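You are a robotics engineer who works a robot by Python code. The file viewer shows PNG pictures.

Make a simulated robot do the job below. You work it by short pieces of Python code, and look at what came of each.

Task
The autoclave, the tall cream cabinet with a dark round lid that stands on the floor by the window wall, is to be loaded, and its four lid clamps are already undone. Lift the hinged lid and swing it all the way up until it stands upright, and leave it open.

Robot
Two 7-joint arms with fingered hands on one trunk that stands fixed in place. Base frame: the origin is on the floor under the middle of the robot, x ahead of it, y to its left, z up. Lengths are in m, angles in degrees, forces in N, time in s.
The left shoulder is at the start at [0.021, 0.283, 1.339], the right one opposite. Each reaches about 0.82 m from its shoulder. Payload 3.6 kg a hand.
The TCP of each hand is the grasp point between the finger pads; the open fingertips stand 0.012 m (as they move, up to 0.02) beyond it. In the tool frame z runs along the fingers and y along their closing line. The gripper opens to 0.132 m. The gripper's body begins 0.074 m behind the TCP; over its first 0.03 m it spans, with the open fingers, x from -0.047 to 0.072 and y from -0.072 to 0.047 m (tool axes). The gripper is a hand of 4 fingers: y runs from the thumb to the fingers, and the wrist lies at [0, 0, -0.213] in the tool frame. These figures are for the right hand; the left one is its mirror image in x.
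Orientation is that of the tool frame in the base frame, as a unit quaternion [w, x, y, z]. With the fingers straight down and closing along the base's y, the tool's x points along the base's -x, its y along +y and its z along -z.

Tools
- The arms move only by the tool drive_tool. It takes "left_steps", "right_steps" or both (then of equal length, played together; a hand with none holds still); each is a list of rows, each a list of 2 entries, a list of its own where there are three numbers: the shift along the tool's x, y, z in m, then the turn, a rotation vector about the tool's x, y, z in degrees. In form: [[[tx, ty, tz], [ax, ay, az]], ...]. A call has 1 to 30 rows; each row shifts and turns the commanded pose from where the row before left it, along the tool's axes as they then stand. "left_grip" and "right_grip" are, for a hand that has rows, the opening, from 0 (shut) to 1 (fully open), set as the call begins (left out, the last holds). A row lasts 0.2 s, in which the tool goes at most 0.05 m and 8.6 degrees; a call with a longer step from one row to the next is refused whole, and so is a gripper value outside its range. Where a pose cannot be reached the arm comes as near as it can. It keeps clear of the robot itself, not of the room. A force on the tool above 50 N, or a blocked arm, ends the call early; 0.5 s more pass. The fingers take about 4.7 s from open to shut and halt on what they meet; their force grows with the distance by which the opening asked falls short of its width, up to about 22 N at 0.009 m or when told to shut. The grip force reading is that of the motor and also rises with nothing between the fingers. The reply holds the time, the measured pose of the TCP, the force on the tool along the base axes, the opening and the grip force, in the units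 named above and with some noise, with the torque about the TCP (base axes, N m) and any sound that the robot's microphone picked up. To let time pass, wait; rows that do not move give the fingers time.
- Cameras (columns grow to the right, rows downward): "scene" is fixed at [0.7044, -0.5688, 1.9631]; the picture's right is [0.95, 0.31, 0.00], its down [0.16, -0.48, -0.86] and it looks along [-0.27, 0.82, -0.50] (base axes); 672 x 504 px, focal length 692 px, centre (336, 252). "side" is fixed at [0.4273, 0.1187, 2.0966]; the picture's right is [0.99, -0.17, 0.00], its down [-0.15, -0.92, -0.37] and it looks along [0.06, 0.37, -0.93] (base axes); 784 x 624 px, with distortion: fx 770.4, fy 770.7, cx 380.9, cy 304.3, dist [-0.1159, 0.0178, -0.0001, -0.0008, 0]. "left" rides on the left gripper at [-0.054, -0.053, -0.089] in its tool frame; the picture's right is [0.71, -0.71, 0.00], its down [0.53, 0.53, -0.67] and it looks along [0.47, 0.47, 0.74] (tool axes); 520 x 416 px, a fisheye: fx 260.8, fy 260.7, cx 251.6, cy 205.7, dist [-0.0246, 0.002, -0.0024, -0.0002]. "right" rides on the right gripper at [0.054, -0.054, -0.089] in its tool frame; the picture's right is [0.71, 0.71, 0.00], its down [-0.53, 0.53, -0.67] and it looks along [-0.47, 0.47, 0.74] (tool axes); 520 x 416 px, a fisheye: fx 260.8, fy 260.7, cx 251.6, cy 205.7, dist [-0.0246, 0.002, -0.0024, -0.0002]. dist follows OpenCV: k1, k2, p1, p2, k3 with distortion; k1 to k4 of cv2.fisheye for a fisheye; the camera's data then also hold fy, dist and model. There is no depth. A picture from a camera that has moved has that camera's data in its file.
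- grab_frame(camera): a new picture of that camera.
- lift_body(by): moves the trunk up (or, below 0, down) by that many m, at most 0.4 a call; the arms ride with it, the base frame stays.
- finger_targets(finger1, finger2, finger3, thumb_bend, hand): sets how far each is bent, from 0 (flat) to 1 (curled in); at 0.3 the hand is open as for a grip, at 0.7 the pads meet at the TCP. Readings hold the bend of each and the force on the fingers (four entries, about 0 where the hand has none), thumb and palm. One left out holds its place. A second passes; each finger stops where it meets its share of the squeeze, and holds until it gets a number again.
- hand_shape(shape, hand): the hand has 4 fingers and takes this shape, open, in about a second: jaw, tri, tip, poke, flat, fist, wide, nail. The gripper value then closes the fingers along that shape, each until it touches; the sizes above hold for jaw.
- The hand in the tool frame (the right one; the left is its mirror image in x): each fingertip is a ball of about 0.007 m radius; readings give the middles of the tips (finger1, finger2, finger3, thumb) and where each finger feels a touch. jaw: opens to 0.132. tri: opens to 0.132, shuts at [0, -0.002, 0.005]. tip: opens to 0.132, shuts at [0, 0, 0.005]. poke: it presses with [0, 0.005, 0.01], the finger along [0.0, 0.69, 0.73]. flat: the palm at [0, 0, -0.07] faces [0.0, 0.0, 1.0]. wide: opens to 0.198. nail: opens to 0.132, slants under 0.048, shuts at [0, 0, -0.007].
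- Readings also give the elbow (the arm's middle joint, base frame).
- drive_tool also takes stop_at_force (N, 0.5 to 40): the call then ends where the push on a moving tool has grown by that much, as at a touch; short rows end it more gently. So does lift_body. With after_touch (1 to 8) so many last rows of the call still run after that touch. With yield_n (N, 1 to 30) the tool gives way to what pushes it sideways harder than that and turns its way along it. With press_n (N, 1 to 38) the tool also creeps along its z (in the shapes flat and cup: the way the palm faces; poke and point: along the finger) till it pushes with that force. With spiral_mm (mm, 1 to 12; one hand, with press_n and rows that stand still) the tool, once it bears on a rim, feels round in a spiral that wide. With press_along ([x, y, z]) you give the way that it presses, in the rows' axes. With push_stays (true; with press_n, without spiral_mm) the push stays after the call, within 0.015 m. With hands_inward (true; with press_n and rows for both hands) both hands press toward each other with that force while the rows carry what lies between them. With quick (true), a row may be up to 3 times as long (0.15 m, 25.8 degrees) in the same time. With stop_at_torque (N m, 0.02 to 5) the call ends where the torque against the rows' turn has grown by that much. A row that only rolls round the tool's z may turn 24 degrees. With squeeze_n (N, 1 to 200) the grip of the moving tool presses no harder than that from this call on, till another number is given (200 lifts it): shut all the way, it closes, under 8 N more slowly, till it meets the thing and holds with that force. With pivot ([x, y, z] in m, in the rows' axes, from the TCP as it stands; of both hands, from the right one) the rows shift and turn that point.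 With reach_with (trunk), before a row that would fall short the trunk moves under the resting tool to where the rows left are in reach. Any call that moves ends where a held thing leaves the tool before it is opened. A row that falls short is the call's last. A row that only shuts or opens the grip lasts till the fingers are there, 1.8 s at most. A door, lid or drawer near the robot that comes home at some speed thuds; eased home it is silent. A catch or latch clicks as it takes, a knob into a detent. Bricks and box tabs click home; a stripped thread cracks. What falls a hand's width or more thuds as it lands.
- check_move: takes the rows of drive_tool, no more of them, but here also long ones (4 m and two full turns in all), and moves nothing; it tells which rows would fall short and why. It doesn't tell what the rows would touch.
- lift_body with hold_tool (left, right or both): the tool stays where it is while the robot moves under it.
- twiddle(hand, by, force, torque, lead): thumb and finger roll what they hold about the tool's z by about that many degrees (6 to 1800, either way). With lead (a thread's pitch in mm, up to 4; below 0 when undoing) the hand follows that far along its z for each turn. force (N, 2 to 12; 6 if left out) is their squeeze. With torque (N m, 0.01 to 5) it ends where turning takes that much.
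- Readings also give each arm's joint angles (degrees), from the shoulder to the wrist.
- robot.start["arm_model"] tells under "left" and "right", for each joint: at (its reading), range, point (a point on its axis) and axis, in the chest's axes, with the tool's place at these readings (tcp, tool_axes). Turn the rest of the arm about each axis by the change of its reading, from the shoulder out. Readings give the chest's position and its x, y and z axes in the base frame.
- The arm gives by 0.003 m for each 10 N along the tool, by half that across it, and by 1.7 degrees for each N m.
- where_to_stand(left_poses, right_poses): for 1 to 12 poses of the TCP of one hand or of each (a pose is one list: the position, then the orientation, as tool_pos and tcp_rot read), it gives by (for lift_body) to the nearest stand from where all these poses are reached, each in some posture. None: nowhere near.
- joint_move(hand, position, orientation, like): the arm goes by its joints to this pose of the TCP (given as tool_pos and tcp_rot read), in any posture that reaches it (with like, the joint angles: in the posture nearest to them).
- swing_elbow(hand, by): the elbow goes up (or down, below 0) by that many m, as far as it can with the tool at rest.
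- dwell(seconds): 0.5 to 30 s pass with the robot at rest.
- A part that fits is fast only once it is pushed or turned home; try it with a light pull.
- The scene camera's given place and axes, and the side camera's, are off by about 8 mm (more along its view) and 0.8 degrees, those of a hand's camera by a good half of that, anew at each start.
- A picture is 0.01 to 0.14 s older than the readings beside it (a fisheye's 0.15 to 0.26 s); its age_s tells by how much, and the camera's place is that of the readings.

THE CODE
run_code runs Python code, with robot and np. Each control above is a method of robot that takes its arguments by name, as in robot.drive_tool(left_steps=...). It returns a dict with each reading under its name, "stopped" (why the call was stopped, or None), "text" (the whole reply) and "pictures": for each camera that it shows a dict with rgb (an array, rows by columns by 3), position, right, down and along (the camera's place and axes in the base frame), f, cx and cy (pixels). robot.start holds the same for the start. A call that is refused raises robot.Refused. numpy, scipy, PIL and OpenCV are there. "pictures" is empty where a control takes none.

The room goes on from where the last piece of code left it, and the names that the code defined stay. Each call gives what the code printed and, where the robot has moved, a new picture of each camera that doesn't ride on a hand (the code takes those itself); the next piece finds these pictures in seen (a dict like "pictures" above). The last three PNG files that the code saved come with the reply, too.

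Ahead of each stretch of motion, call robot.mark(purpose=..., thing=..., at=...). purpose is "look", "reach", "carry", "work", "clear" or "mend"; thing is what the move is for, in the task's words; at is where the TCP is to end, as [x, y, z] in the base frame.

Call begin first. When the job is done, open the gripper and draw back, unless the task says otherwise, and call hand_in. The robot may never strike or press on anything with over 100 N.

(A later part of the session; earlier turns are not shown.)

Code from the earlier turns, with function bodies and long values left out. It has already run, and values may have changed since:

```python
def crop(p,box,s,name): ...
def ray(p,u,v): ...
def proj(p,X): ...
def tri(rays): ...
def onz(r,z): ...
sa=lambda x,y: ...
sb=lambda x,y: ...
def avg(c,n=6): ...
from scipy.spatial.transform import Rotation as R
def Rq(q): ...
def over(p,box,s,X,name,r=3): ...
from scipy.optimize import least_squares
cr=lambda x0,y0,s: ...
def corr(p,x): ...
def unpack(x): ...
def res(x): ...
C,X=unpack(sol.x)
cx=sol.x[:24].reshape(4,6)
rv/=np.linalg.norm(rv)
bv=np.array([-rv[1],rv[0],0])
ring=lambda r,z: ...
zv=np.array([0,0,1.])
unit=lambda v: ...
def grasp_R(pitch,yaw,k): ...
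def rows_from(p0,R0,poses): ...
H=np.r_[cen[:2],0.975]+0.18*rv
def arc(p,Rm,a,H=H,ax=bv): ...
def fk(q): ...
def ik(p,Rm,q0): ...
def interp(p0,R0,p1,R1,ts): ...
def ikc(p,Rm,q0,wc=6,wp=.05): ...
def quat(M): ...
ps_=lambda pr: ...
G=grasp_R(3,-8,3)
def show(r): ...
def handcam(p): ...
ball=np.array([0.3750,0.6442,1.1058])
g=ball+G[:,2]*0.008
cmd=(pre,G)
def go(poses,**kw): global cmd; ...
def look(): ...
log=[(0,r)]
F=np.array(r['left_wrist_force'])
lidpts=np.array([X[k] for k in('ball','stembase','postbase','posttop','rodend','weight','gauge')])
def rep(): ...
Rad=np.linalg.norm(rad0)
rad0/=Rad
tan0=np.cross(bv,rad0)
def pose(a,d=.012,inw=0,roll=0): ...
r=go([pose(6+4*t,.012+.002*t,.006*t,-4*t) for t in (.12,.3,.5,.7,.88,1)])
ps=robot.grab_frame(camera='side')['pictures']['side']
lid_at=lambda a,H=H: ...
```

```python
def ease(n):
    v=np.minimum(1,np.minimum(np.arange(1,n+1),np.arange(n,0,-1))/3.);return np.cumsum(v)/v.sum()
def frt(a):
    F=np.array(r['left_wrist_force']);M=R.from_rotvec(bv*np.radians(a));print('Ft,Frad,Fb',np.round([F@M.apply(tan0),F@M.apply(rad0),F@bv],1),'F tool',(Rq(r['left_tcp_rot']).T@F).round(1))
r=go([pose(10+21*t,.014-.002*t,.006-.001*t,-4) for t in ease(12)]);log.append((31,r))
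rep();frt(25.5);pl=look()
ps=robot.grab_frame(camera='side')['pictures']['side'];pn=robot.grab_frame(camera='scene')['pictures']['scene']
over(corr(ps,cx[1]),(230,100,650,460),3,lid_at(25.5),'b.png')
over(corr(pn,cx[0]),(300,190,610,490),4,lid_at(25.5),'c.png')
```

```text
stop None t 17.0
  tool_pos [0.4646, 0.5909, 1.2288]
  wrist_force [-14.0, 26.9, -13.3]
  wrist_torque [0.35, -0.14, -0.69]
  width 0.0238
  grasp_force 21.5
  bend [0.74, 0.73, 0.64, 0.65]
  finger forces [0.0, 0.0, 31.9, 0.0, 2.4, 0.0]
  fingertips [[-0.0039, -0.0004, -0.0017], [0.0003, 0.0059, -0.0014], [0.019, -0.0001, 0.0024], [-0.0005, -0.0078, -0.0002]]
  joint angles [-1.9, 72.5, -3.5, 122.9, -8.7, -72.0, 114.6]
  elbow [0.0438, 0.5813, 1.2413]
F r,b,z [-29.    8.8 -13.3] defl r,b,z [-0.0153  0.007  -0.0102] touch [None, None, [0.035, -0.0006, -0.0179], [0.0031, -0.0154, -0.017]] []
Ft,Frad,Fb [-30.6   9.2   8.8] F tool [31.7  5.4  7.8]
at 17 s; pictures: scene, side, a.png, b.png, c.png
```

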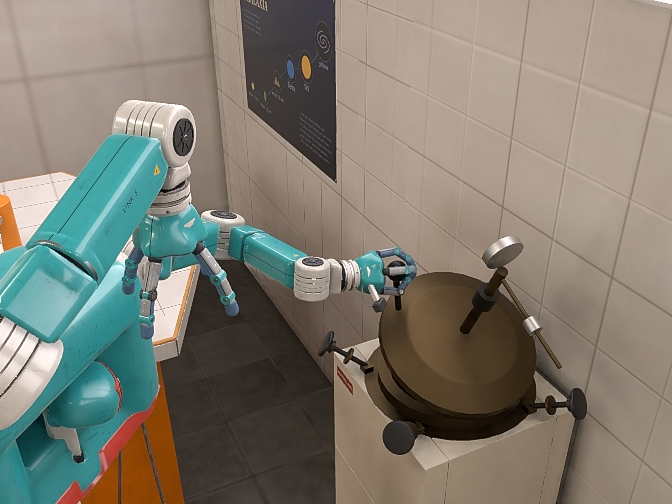

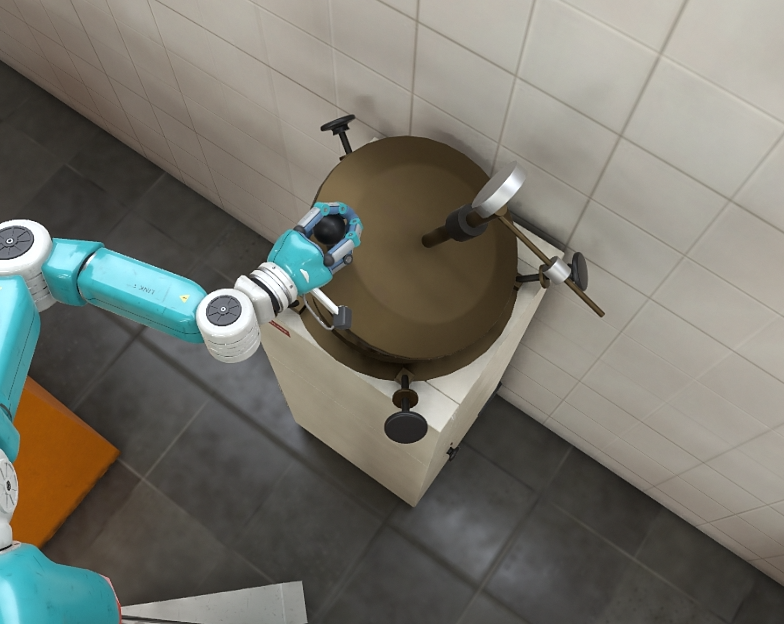

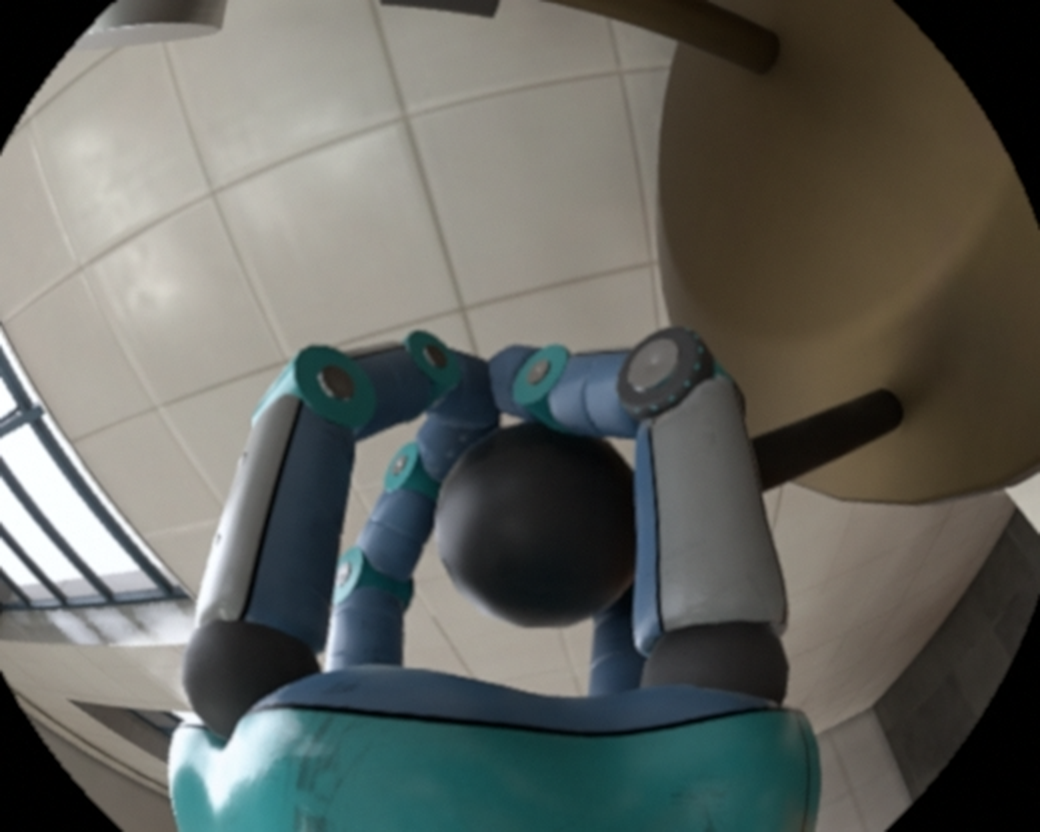

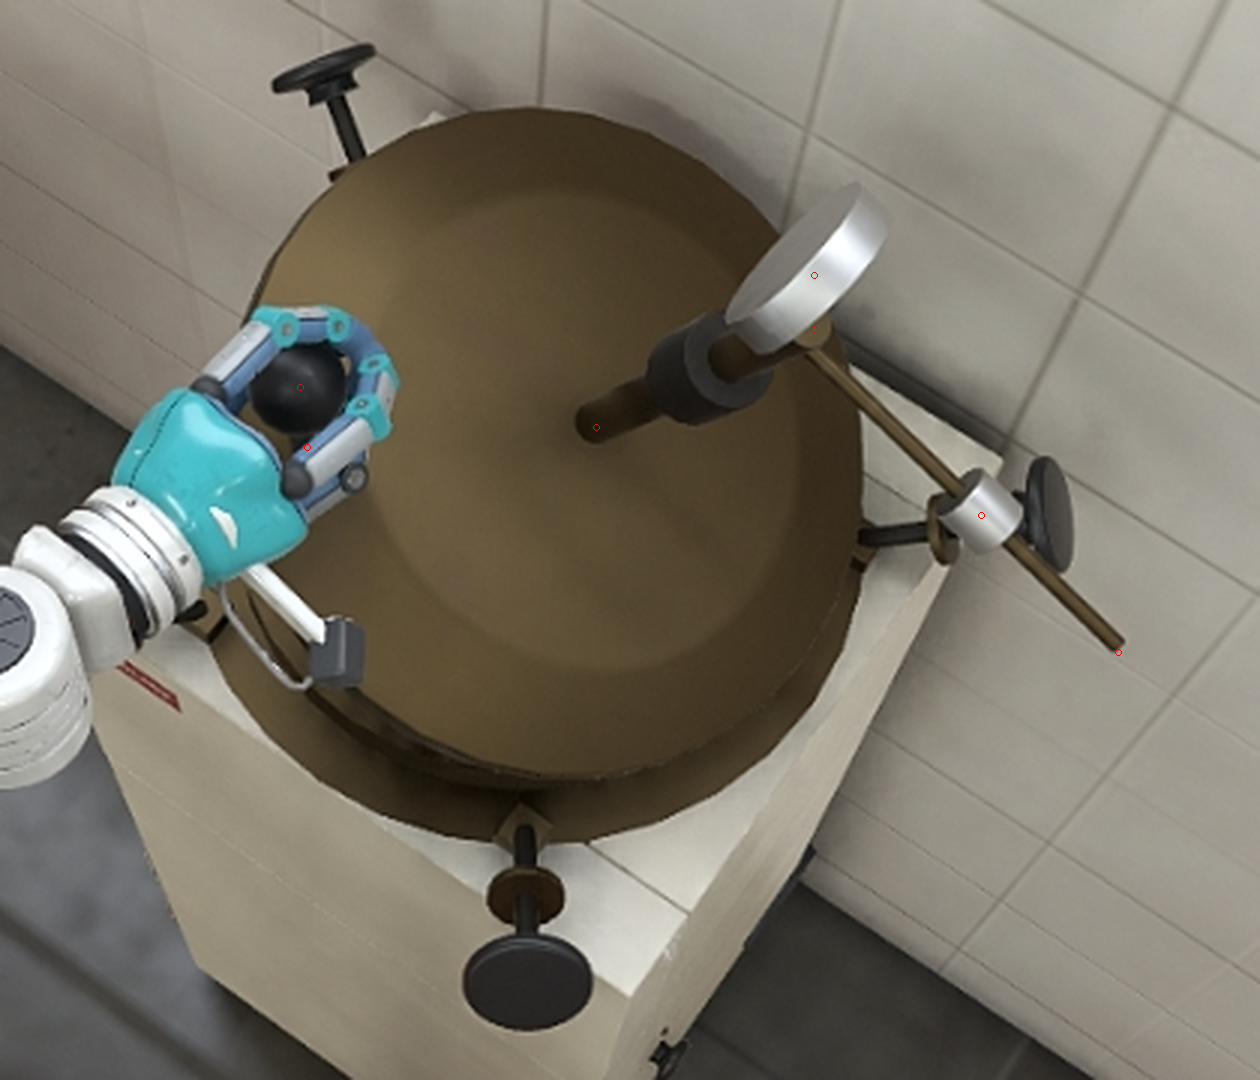

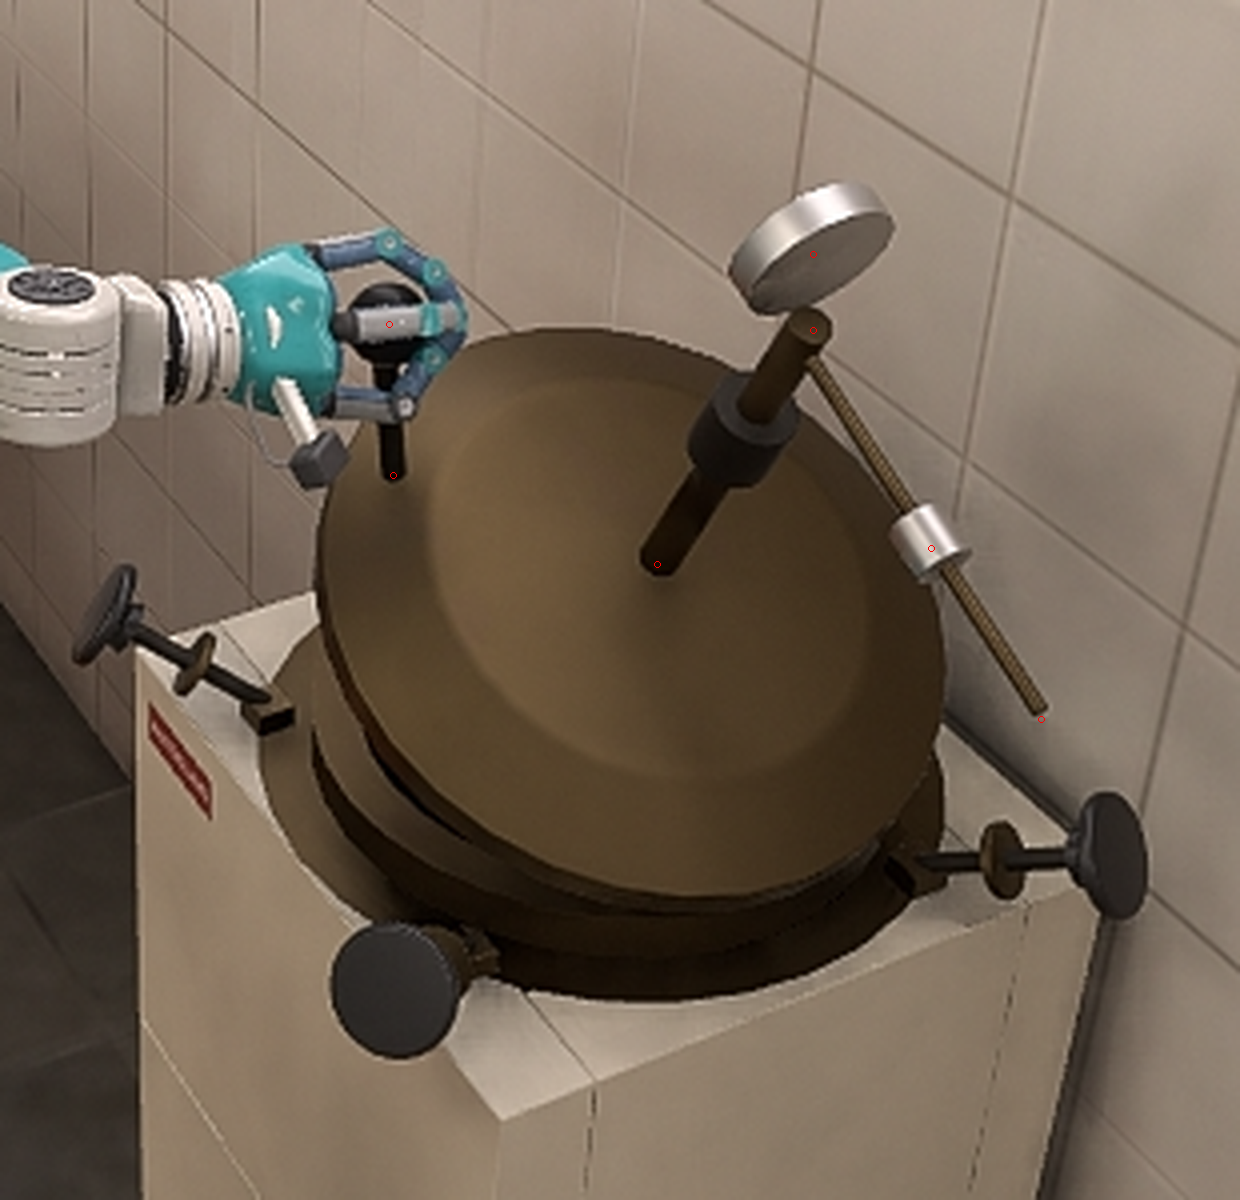

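```python
f1=cr(230,100,3);f2=cr(300,190,4)
ob25=[('side',k,f1(*v)) for k,v in dict(ball=(298,387),posttop=(812,327),weight=(980,511),rodend=(1120,648),gauge=(809,269),postbase=(594,425)).items()]+[('scene',k,f2(*v)) for k,v in dict(ball=(388,323),posttop=(810,327),weight=(931,544),rodend=(1041,713),gauge=(812,248),postbase=(657,563),stembase=(393,475)).items()]
def rs(x):
    Hh=H+rv*x[1]+zv*x[2];ax=unit(bv+rv*x[3])
    return np.concatenate([proj(C[c],arc(X[k],G,x[0],Hh,ax)[0])[0]-uv for c,k,uv in ob25])
s=least_squares(rs,[25,0,0,0]);print(s.x,np.abs(s.fun).max())
print(robot.check_move(left_steps=rows_from(*cmd,[pose(a,.014,.002,-4) for a in range(35,116,5)]))['text'])
```

```text
[25.0443  0.0041 -0.0003 -0.001 ] 0.7569090901808977
left hand would fall short: row 16, 17 (row 16: the arm is stretched; short by 0.019 m and 3.0 degrees; no clear posture reaches the last pose from here; with reach_with the robot looks for a place from which the rows are in reach)
left fingertips at the last pose, as now bent (base frame): [[0.777, 0.261, 1.192], [0.78, 0.261, 1.199], [0.77, 0.275, 1.21], [0.772, 0.268, 1.19]]
at 17 s; pictures: scene, side
```

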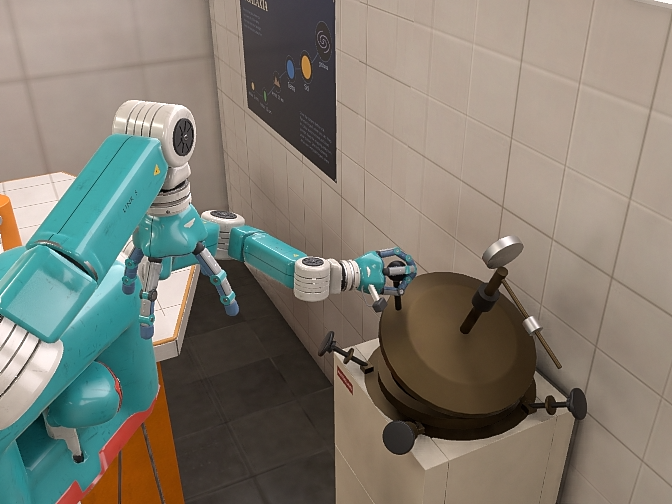

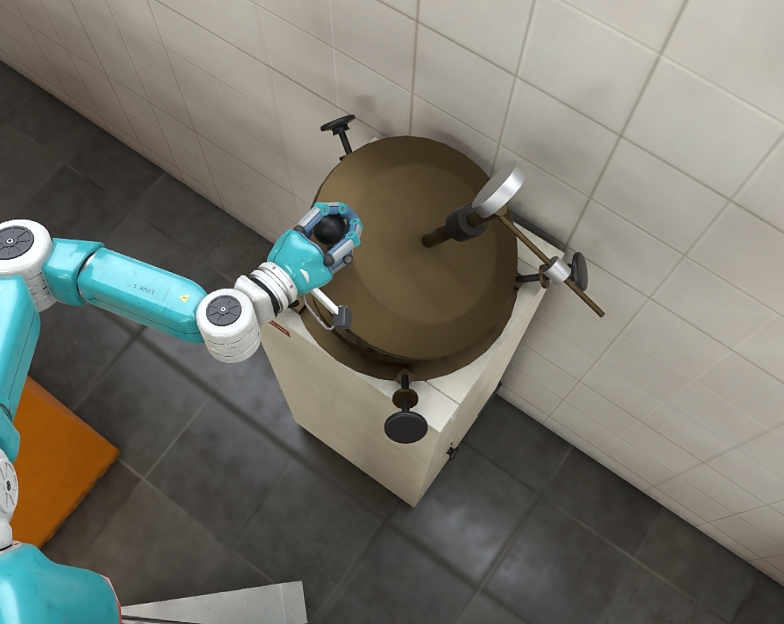

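```python
H2=H+rv*0.004
c25=cmd;rad25=R.from_rotvec(bv*np.radians(25)).apply(rad0)
def pose2(da,out=0,d=0):
    return arc(c25[0]+rad25*out+bv*d,c25[1],da,H2)
r=go([pose2(44*t,.003*t,.001*t) for t in ease(19)]);log.append((75,r))
rep();frt(70);pl=look()
ps=robot.grab_frame(camera='side')['pictures']['side'];pn=robot.grab_frame(camera='scene')['pictures']['scene']
over(corr(ps,cx[1]),(280,100,740,460),3,lid_at(70,H2),'b.png')
over(corr(pn,cx[0]),(330,190,640,490),4,lid_at(70,H2),'c.png')
```

```text
stop None t 21.2
  tool_pos [0.6343, 0.4218, 1.3081]
  wrist_force [-4.6, 22.4, 8.1]
  wrist_torque [-0.03, 0.26, -0.63]
  width 0.0231
  grasp_force 22.2
  bend [0.74, 0.73, 0.66, 0.65]
  finger forces [0.1, 0.0, 27.5, 0.1, 5.5, 0.0]
  fingertips [[-0.0039, -0.0004, -0.0017], [0.0003, 0.0059, -0.0014], [0.0167, 0.0, 0.0027], [-0.0005, -0.0078, -0.0002]]
  joint angles [58.7, 49.7, -43.6, 94.4, -7.7, -96.3, 64.3]
  elbow [0.2861, 0.4594, 1.2704]
F r,b,z [-19.2  12.4   8.1] defl r,b,z [-0.014   0.0092  0.0046] touch [None, None, [0.0326, 0.0005, -0.017], [0.0019, -0.0172, -0.0159]] []
Ft,Frad,Fb [-19.6   7.1  12.4] F tool [20.6  5.9 11.4]
at 21 s; pictures: scene, side, a.png, b.png, c.png
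```

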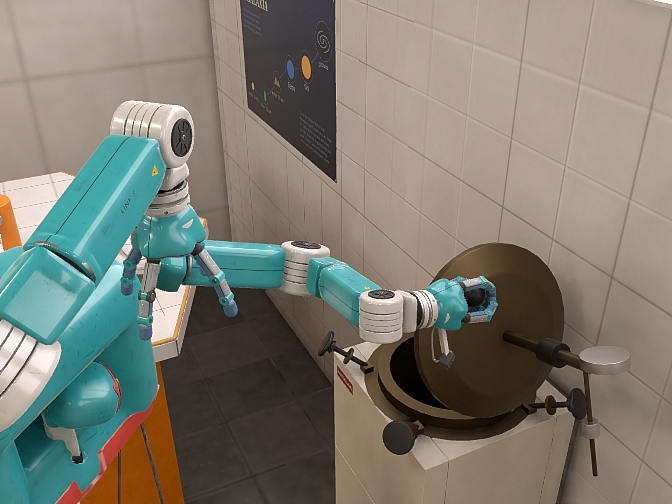

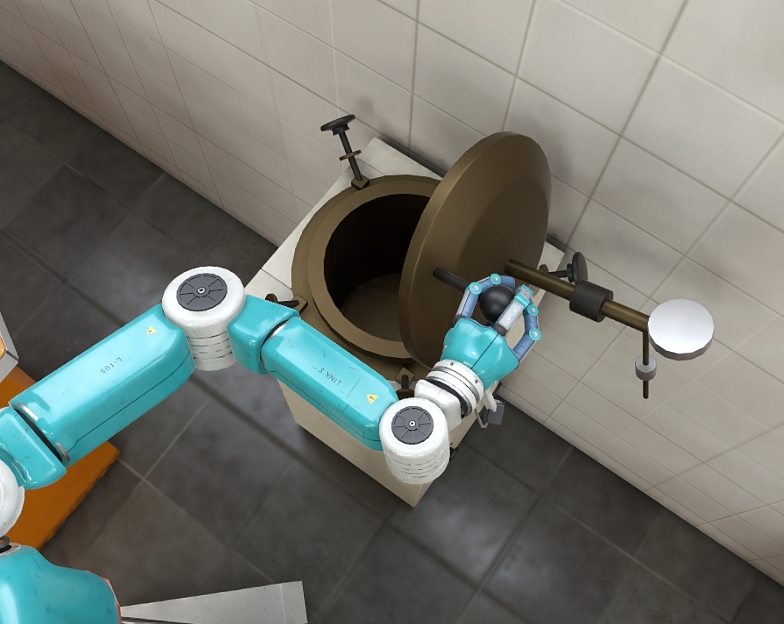

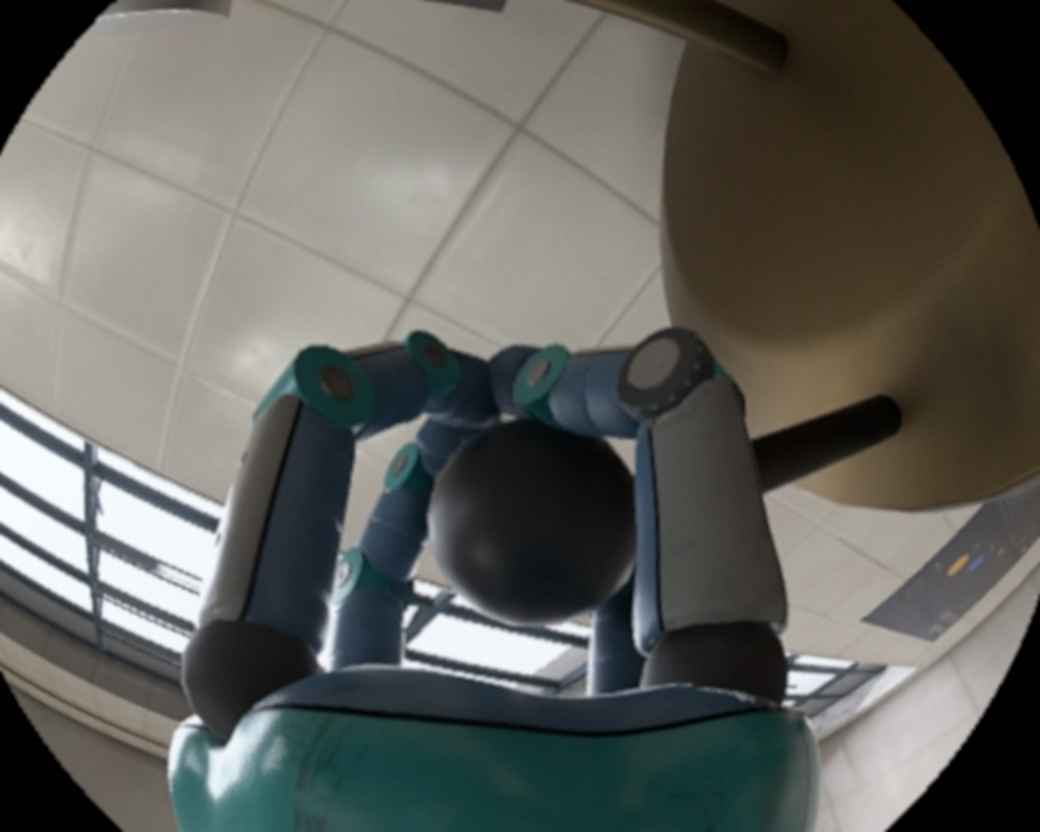

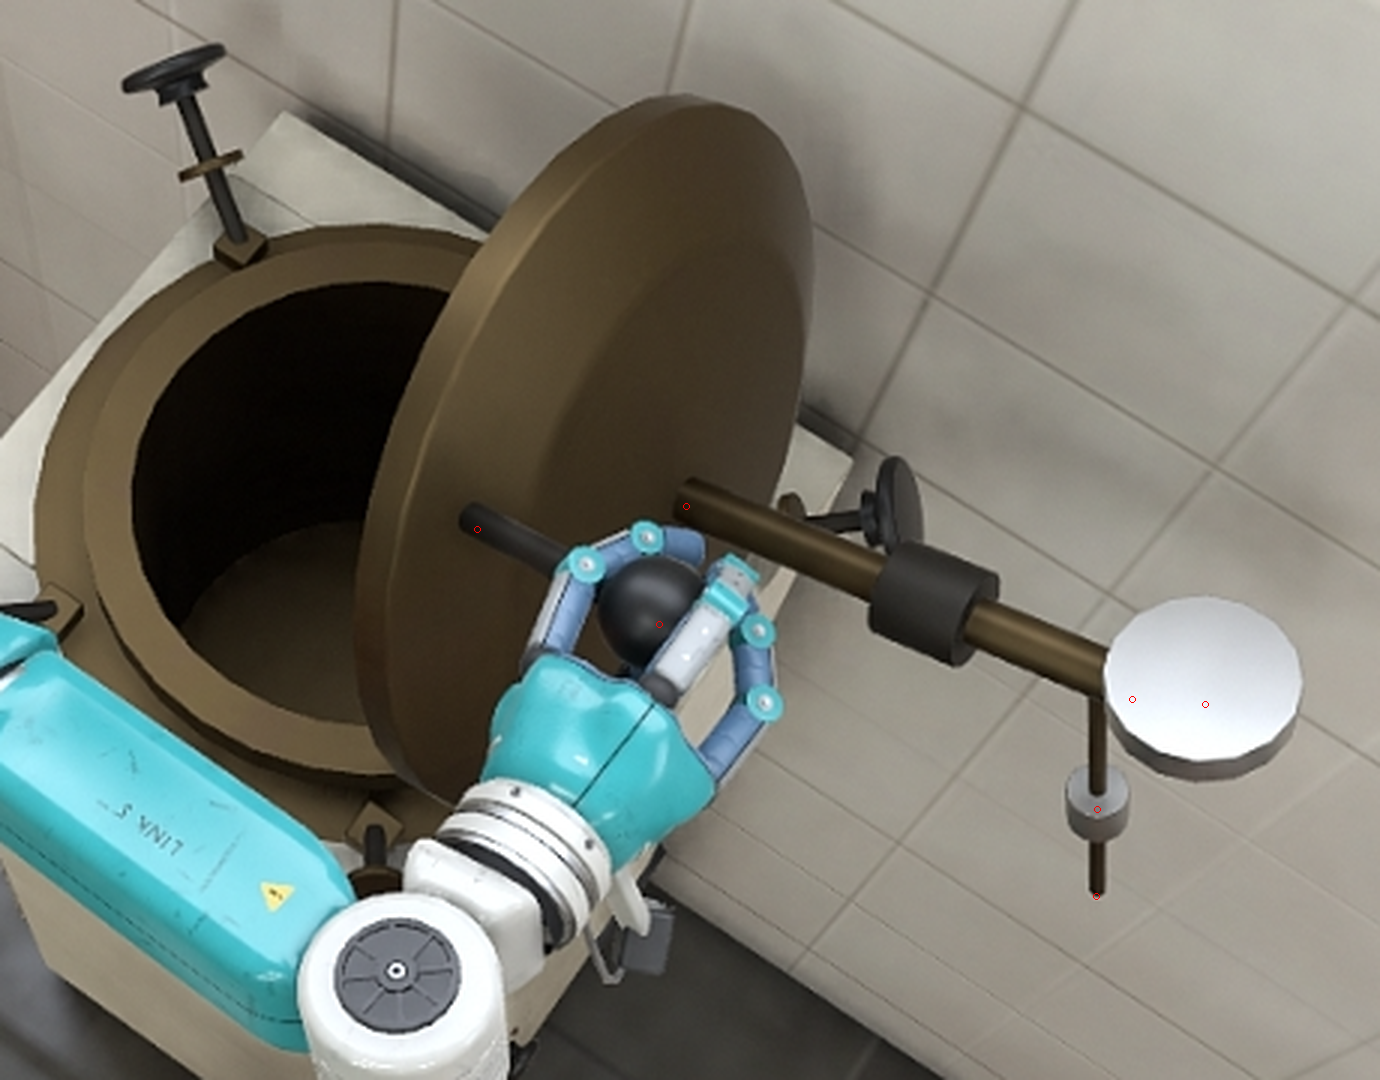

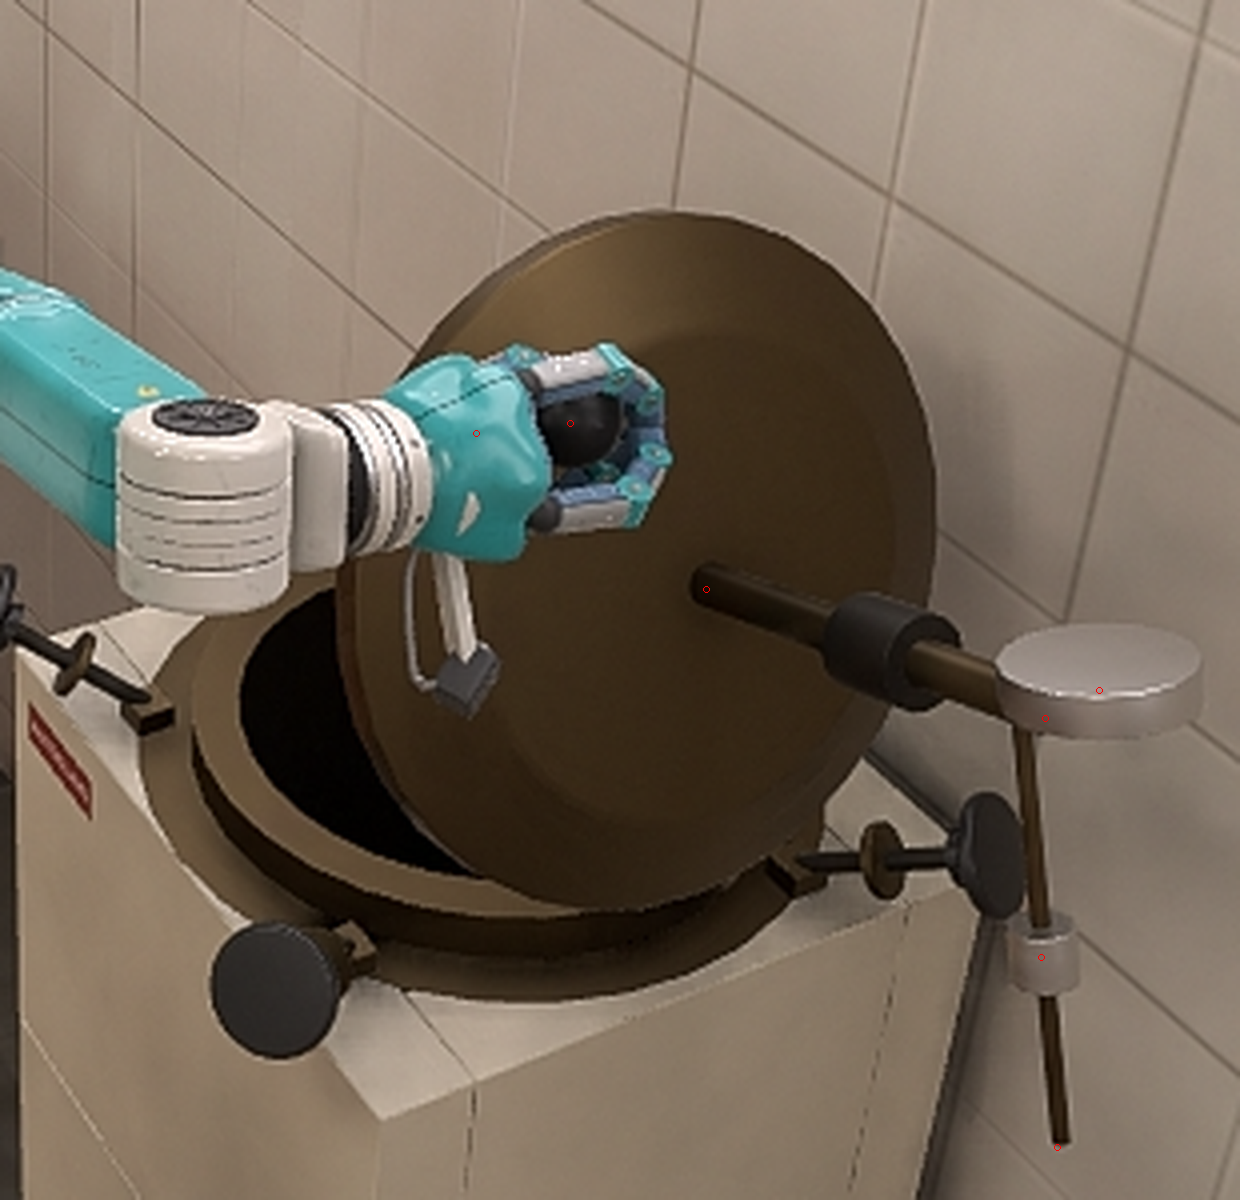

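```python
f1=cr(280,100,3);f2=cr(330,190,4)
ob70=[('side',k,f1(*v)) for k,v in dict(ball=(654,611),weight=(1097,802),rodend=(1098,893),gauge=(1203,689),postbase=(686,500),stembase=(472,518)).items()]+[('scene',k,f2(*v)) for k,v in dict(weight=(1043,953),rodend=(1061,1142),gauge=(1099,681),postbase=(704,584)).items()]
def rs(x,obl):
    Hh=H+rv*x[0]+zv*x[1];ax=unit(bv+rv*x[2]+zv*x[3])
    return np.concatenate([proj(C[c],arc(X[k],G,a,Hh,ax)[0])[0]-uv for a,ob in zip(x[4:],obl) for c,k,uv in ob])
s=least_squares(rs,[0,0,0,0,25,70],args=([ob25,ob70],));print(s.x,np.abs(s.fun).max())
H3=H+rv*s.x[0]+zv*s.x[1];ax3=unit(bv+rv*s.x[2]+zv*s.x[3]);a70=s.x[5]
lid3=lambda a:np.array([arc(p,G,a,H3,ax3)[0] for p in lidpts])
c70=cmd;rad70=R.from_rotvec(bv*np.radians(70)).apply(rad0)
def pose3(da):
    t=min(1,da/15);return arc(c70[0]+rad70*.003*t+bv*.003*t,c70[1],da,H3,ax3)
pp=[pose3(da) for da in np.arange(1,27.1,1)]
ck=robot.check_move(left_steps=rows_from(*cmd,pp))['text'];print(ck)
assert ck.startswith('every') and np.abs(s.fun).max()<2.5
r=go(pp,stop_at_force=6);print(r['text'][:400])
rep();frt(90);pl=look()
def ang_of(p):
    v=np.array(p)-H3;return np.degrees(np.arctan2(v[2],-v@rv))
anow=a70+ang_of(r['left_tool_pos'])-ang_of(log[-1][1]['left_tool_pos']);print('lid approx',anow)
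ps=robot.grab_frame(camera='side')['pictures']['side'];pn=robot.grab_frame(camera='scene')['pictures']['scene']
over(corr(ps,cx[1]),(300,120,760,500),3,lid3(anow),'b.png')
over(corr(pn,cx[0]),(350,210,660,504),4,lid3(anow),'c.png')
```

```text
[ 0.0034 -0.0005 -0.0076 -0.004  24.9687 69.1983] 1.2147565338193544
every row is in reach
left fingertips at the last pose, as now bent (base frame): [[0.743, 0.3, 1.249], [0.745, 0.301, 1.256], [0.735, 0.315, 1.262], [0.738, 0.306, 1.245]]
stop stopped in row 20 (left hand): the force on the tool changed by as much as was asked; the commanded pose now lies on the row's line, as far along as the tool got t 26.2
  tool_pos [0.7088, 0.3557, 1.2841]
  wrist_force [-1.8, 8.1, 2.0]
  wrist_torque [-0.14, 0.01, -0.24]
  width 0.0209
  grasp_force 21.9
  bend [0.74, 0.73, 0.72, 0.66]
  finger forces [0.0, 0.0, 8.5, 0.1, 1.2, 0.0]
  fingertips [[-0.0039, -0.0004, -0.0017], [0.0003, 0.0059, -0.0014], [0.0069, -0.0001, -0.0002], [0.0003, -0.0067, 0.0004]]
  joint angles [70.4, 33.1, -52.8, 65.6, -10.1, -90.3, 53.0]
  elbow [0.3356, 0.3646, 1.2861]
time_s: 26.2
left_tool_pos: [0.7088, 0.3557, 1.2841]
left_tcp_rot: [0.072, 0.44, 0.614, 0.651]
left_wrist_force: [-1.8, 8.1, 2.0]
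left_wrist_torque: [-0.14, 0.01, -0.24]
left_width: 0.0209
left_grasp_force: 21.9
left_shape: jaw
left_bend: [0.74, 0.73, 0.72, 0.66]
left_finger forces: [0.0, 0.0, 8.5, 0.1, 1.2, 0.0]
left_fingertips: [[-0.0039, -0.0004, -0.0017], [0.0003, 0.0059, -0.0014], [0.0069, -0
F r,b,z [-7.1  4.4  2. ] defl r,b,z [0. 0. 0.] touch [None, None, [0.026, 0.0002, -0.0211], [0.0019, -0.0145, -0.0168]] []
Ft,Frad,Fb [-7.3 -0.9  4.4] F tool [ 7.2 -1.   4.5]
lid approx 86.73814035884847
at 26 s; pictures: scene, side, a.png, b.png, c.png
```

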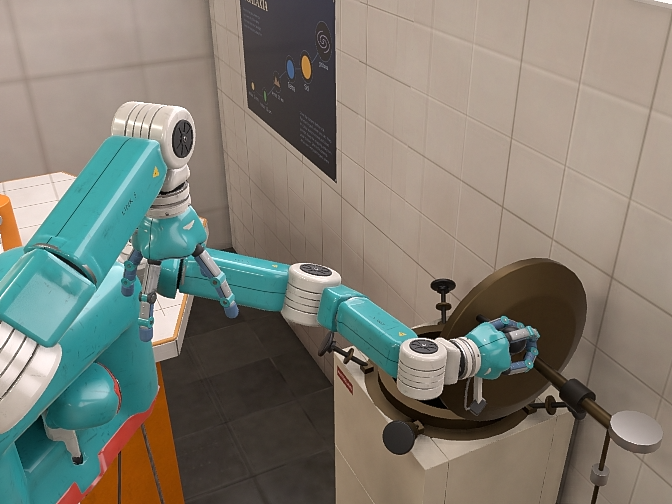

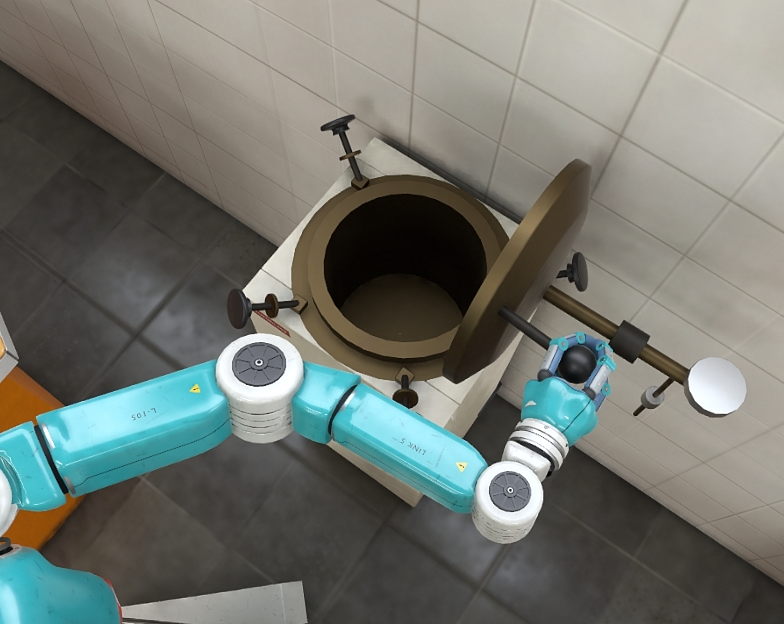

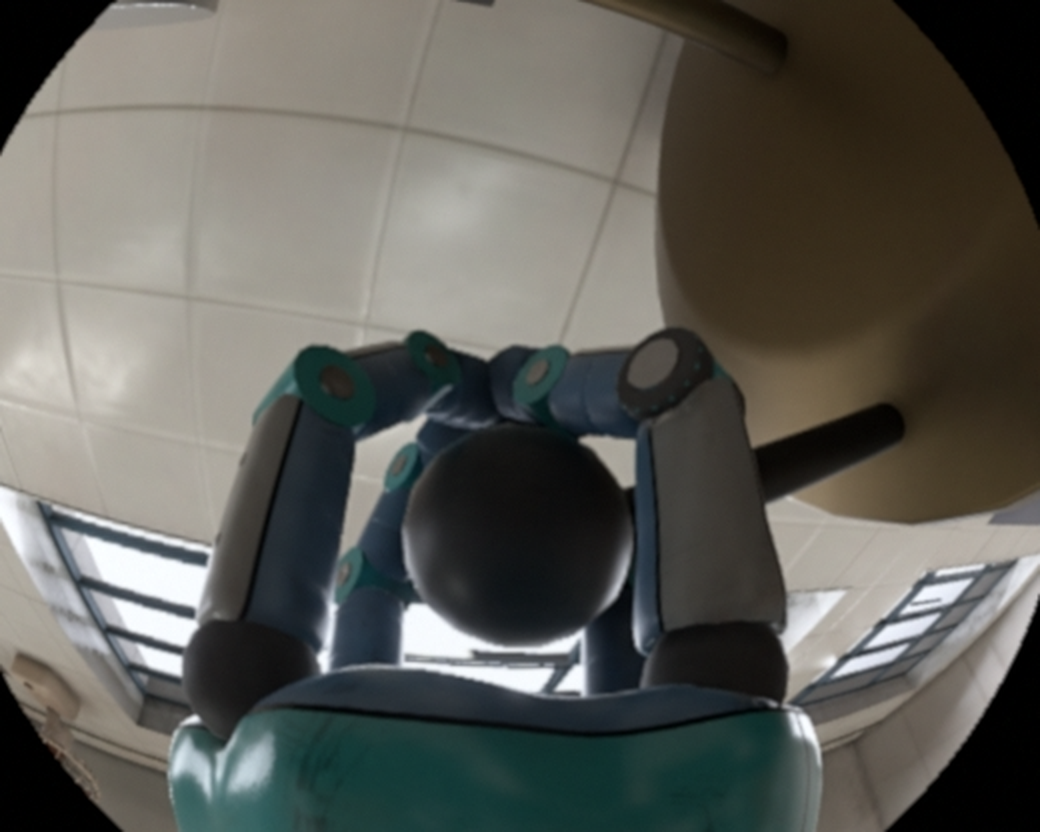

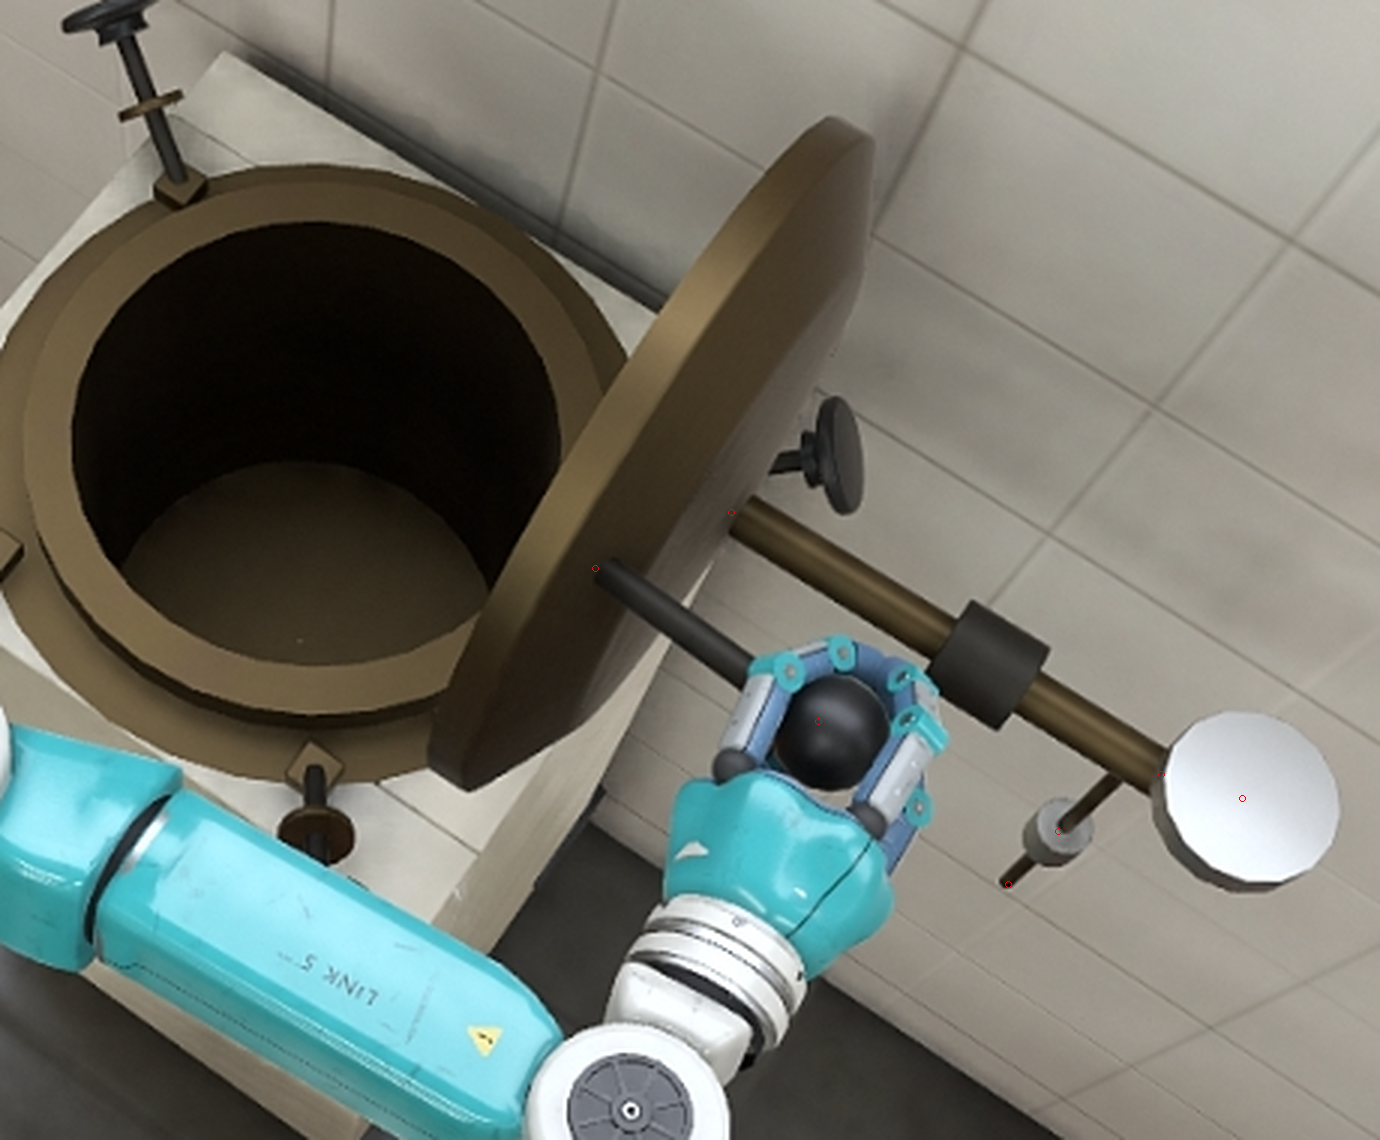

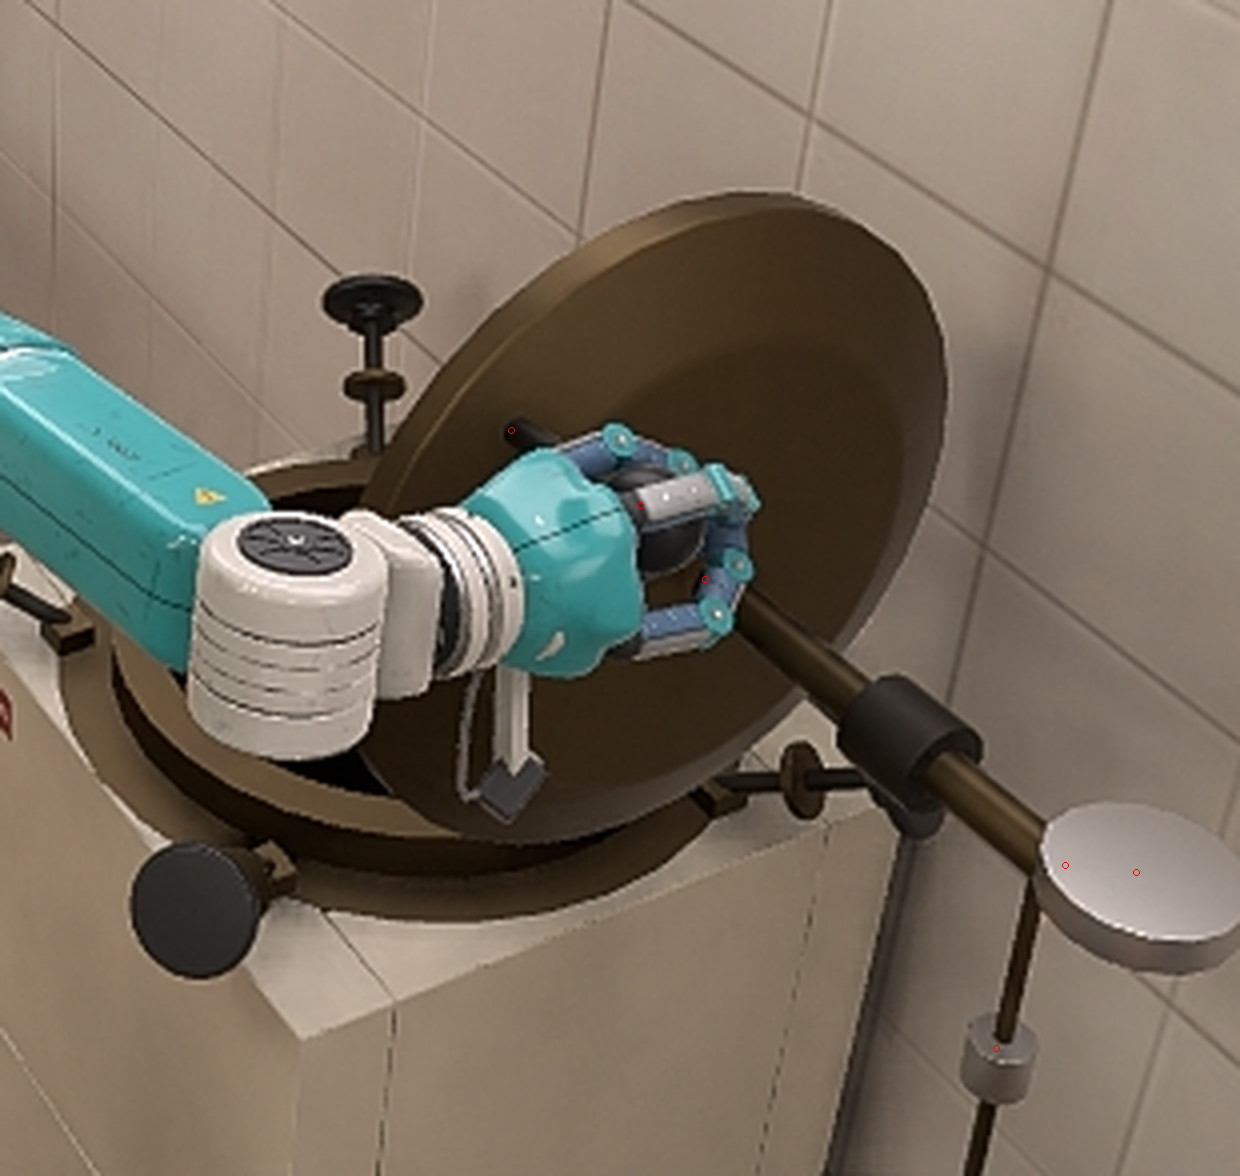

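```python
r88=r;c88=cmd
pp=[arc(*c88,da,H3,ax3) for da in np.arange(.7,14.1,.7)]
ck=robot.check_move(left_steps=rows_from(*cmd,pp))['text'];print(ck)
assert ck.startswith('every')
r=go(pp,stop_at_force=14)
rep();frt(92);pl=look()
anow=88+ang_of(r['left_tool_pos'])-ang_of(r88['left_tool_pos']);print('lid approx',anow)
ps=robot.grab_frame(camera='side')['pictures']['side'];pn=robot.grab_frame(camera='scene')['pictures']['scene']
over(corr(ps,cx[1]),(300,120,760,500),3,lid3(anow),'b.png')
over(corr(pn,cx[0]),(360,210,672,504),4,lid3(anow),'c.png')
```

```text
every row is in reach
left fingertips at the last pose, as now bent (base frame): [[0.76, 0.294, 1.239], [0.762, 0.294, 1.246], [0.755, 0.3, 1.246], [0.755, 0.3, 1.236]]
stop stopped in row 4 (left hand): the force on the tool changed by as much as was asked; the commanded pose now lies on the row's line, as far along as the tool got t 27.6
  tool_pos [0.7141, 0.3561, 1.2855]
  wrist_force [-0.2, 4.7, 2.8]
  wrist_torque [-0.09, 0.06, -0.18]
  width 0.0163
  grasp_force 21.9
  bend [0.73, 0.72, 0.72, 0.66]
  finger forces [0.1, 0.0, 5.1, 0.0, 0.0, 0.1]
  fingertips [[-0.0042, -0.0002, -0.0004], [-0.001, 0.0063, 0.0009], [0.007, -0.0006, -0.0003], [-0.0009, -0.007, 0.0005]]
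  joint angles [70.9, 32.5, -52.8, 63.6, -10.2, -89.2, 52.0]
  elbow [0.3344, 0.3611, 1.2904]
F r,b,z [-3.5  3.1  2.8] defl r,b,z [0. 0. 0.] touch [None, None, [0.0269, -0.0001, -0.0262], None] []
Ft,Frad,Fb [-4.4  1.1  3.1] F tool [4.5 1.1 3. ]
lid approx 88.44377523731634
at 30 s; pictures: scene, side, a.png, b.png, c.png
```

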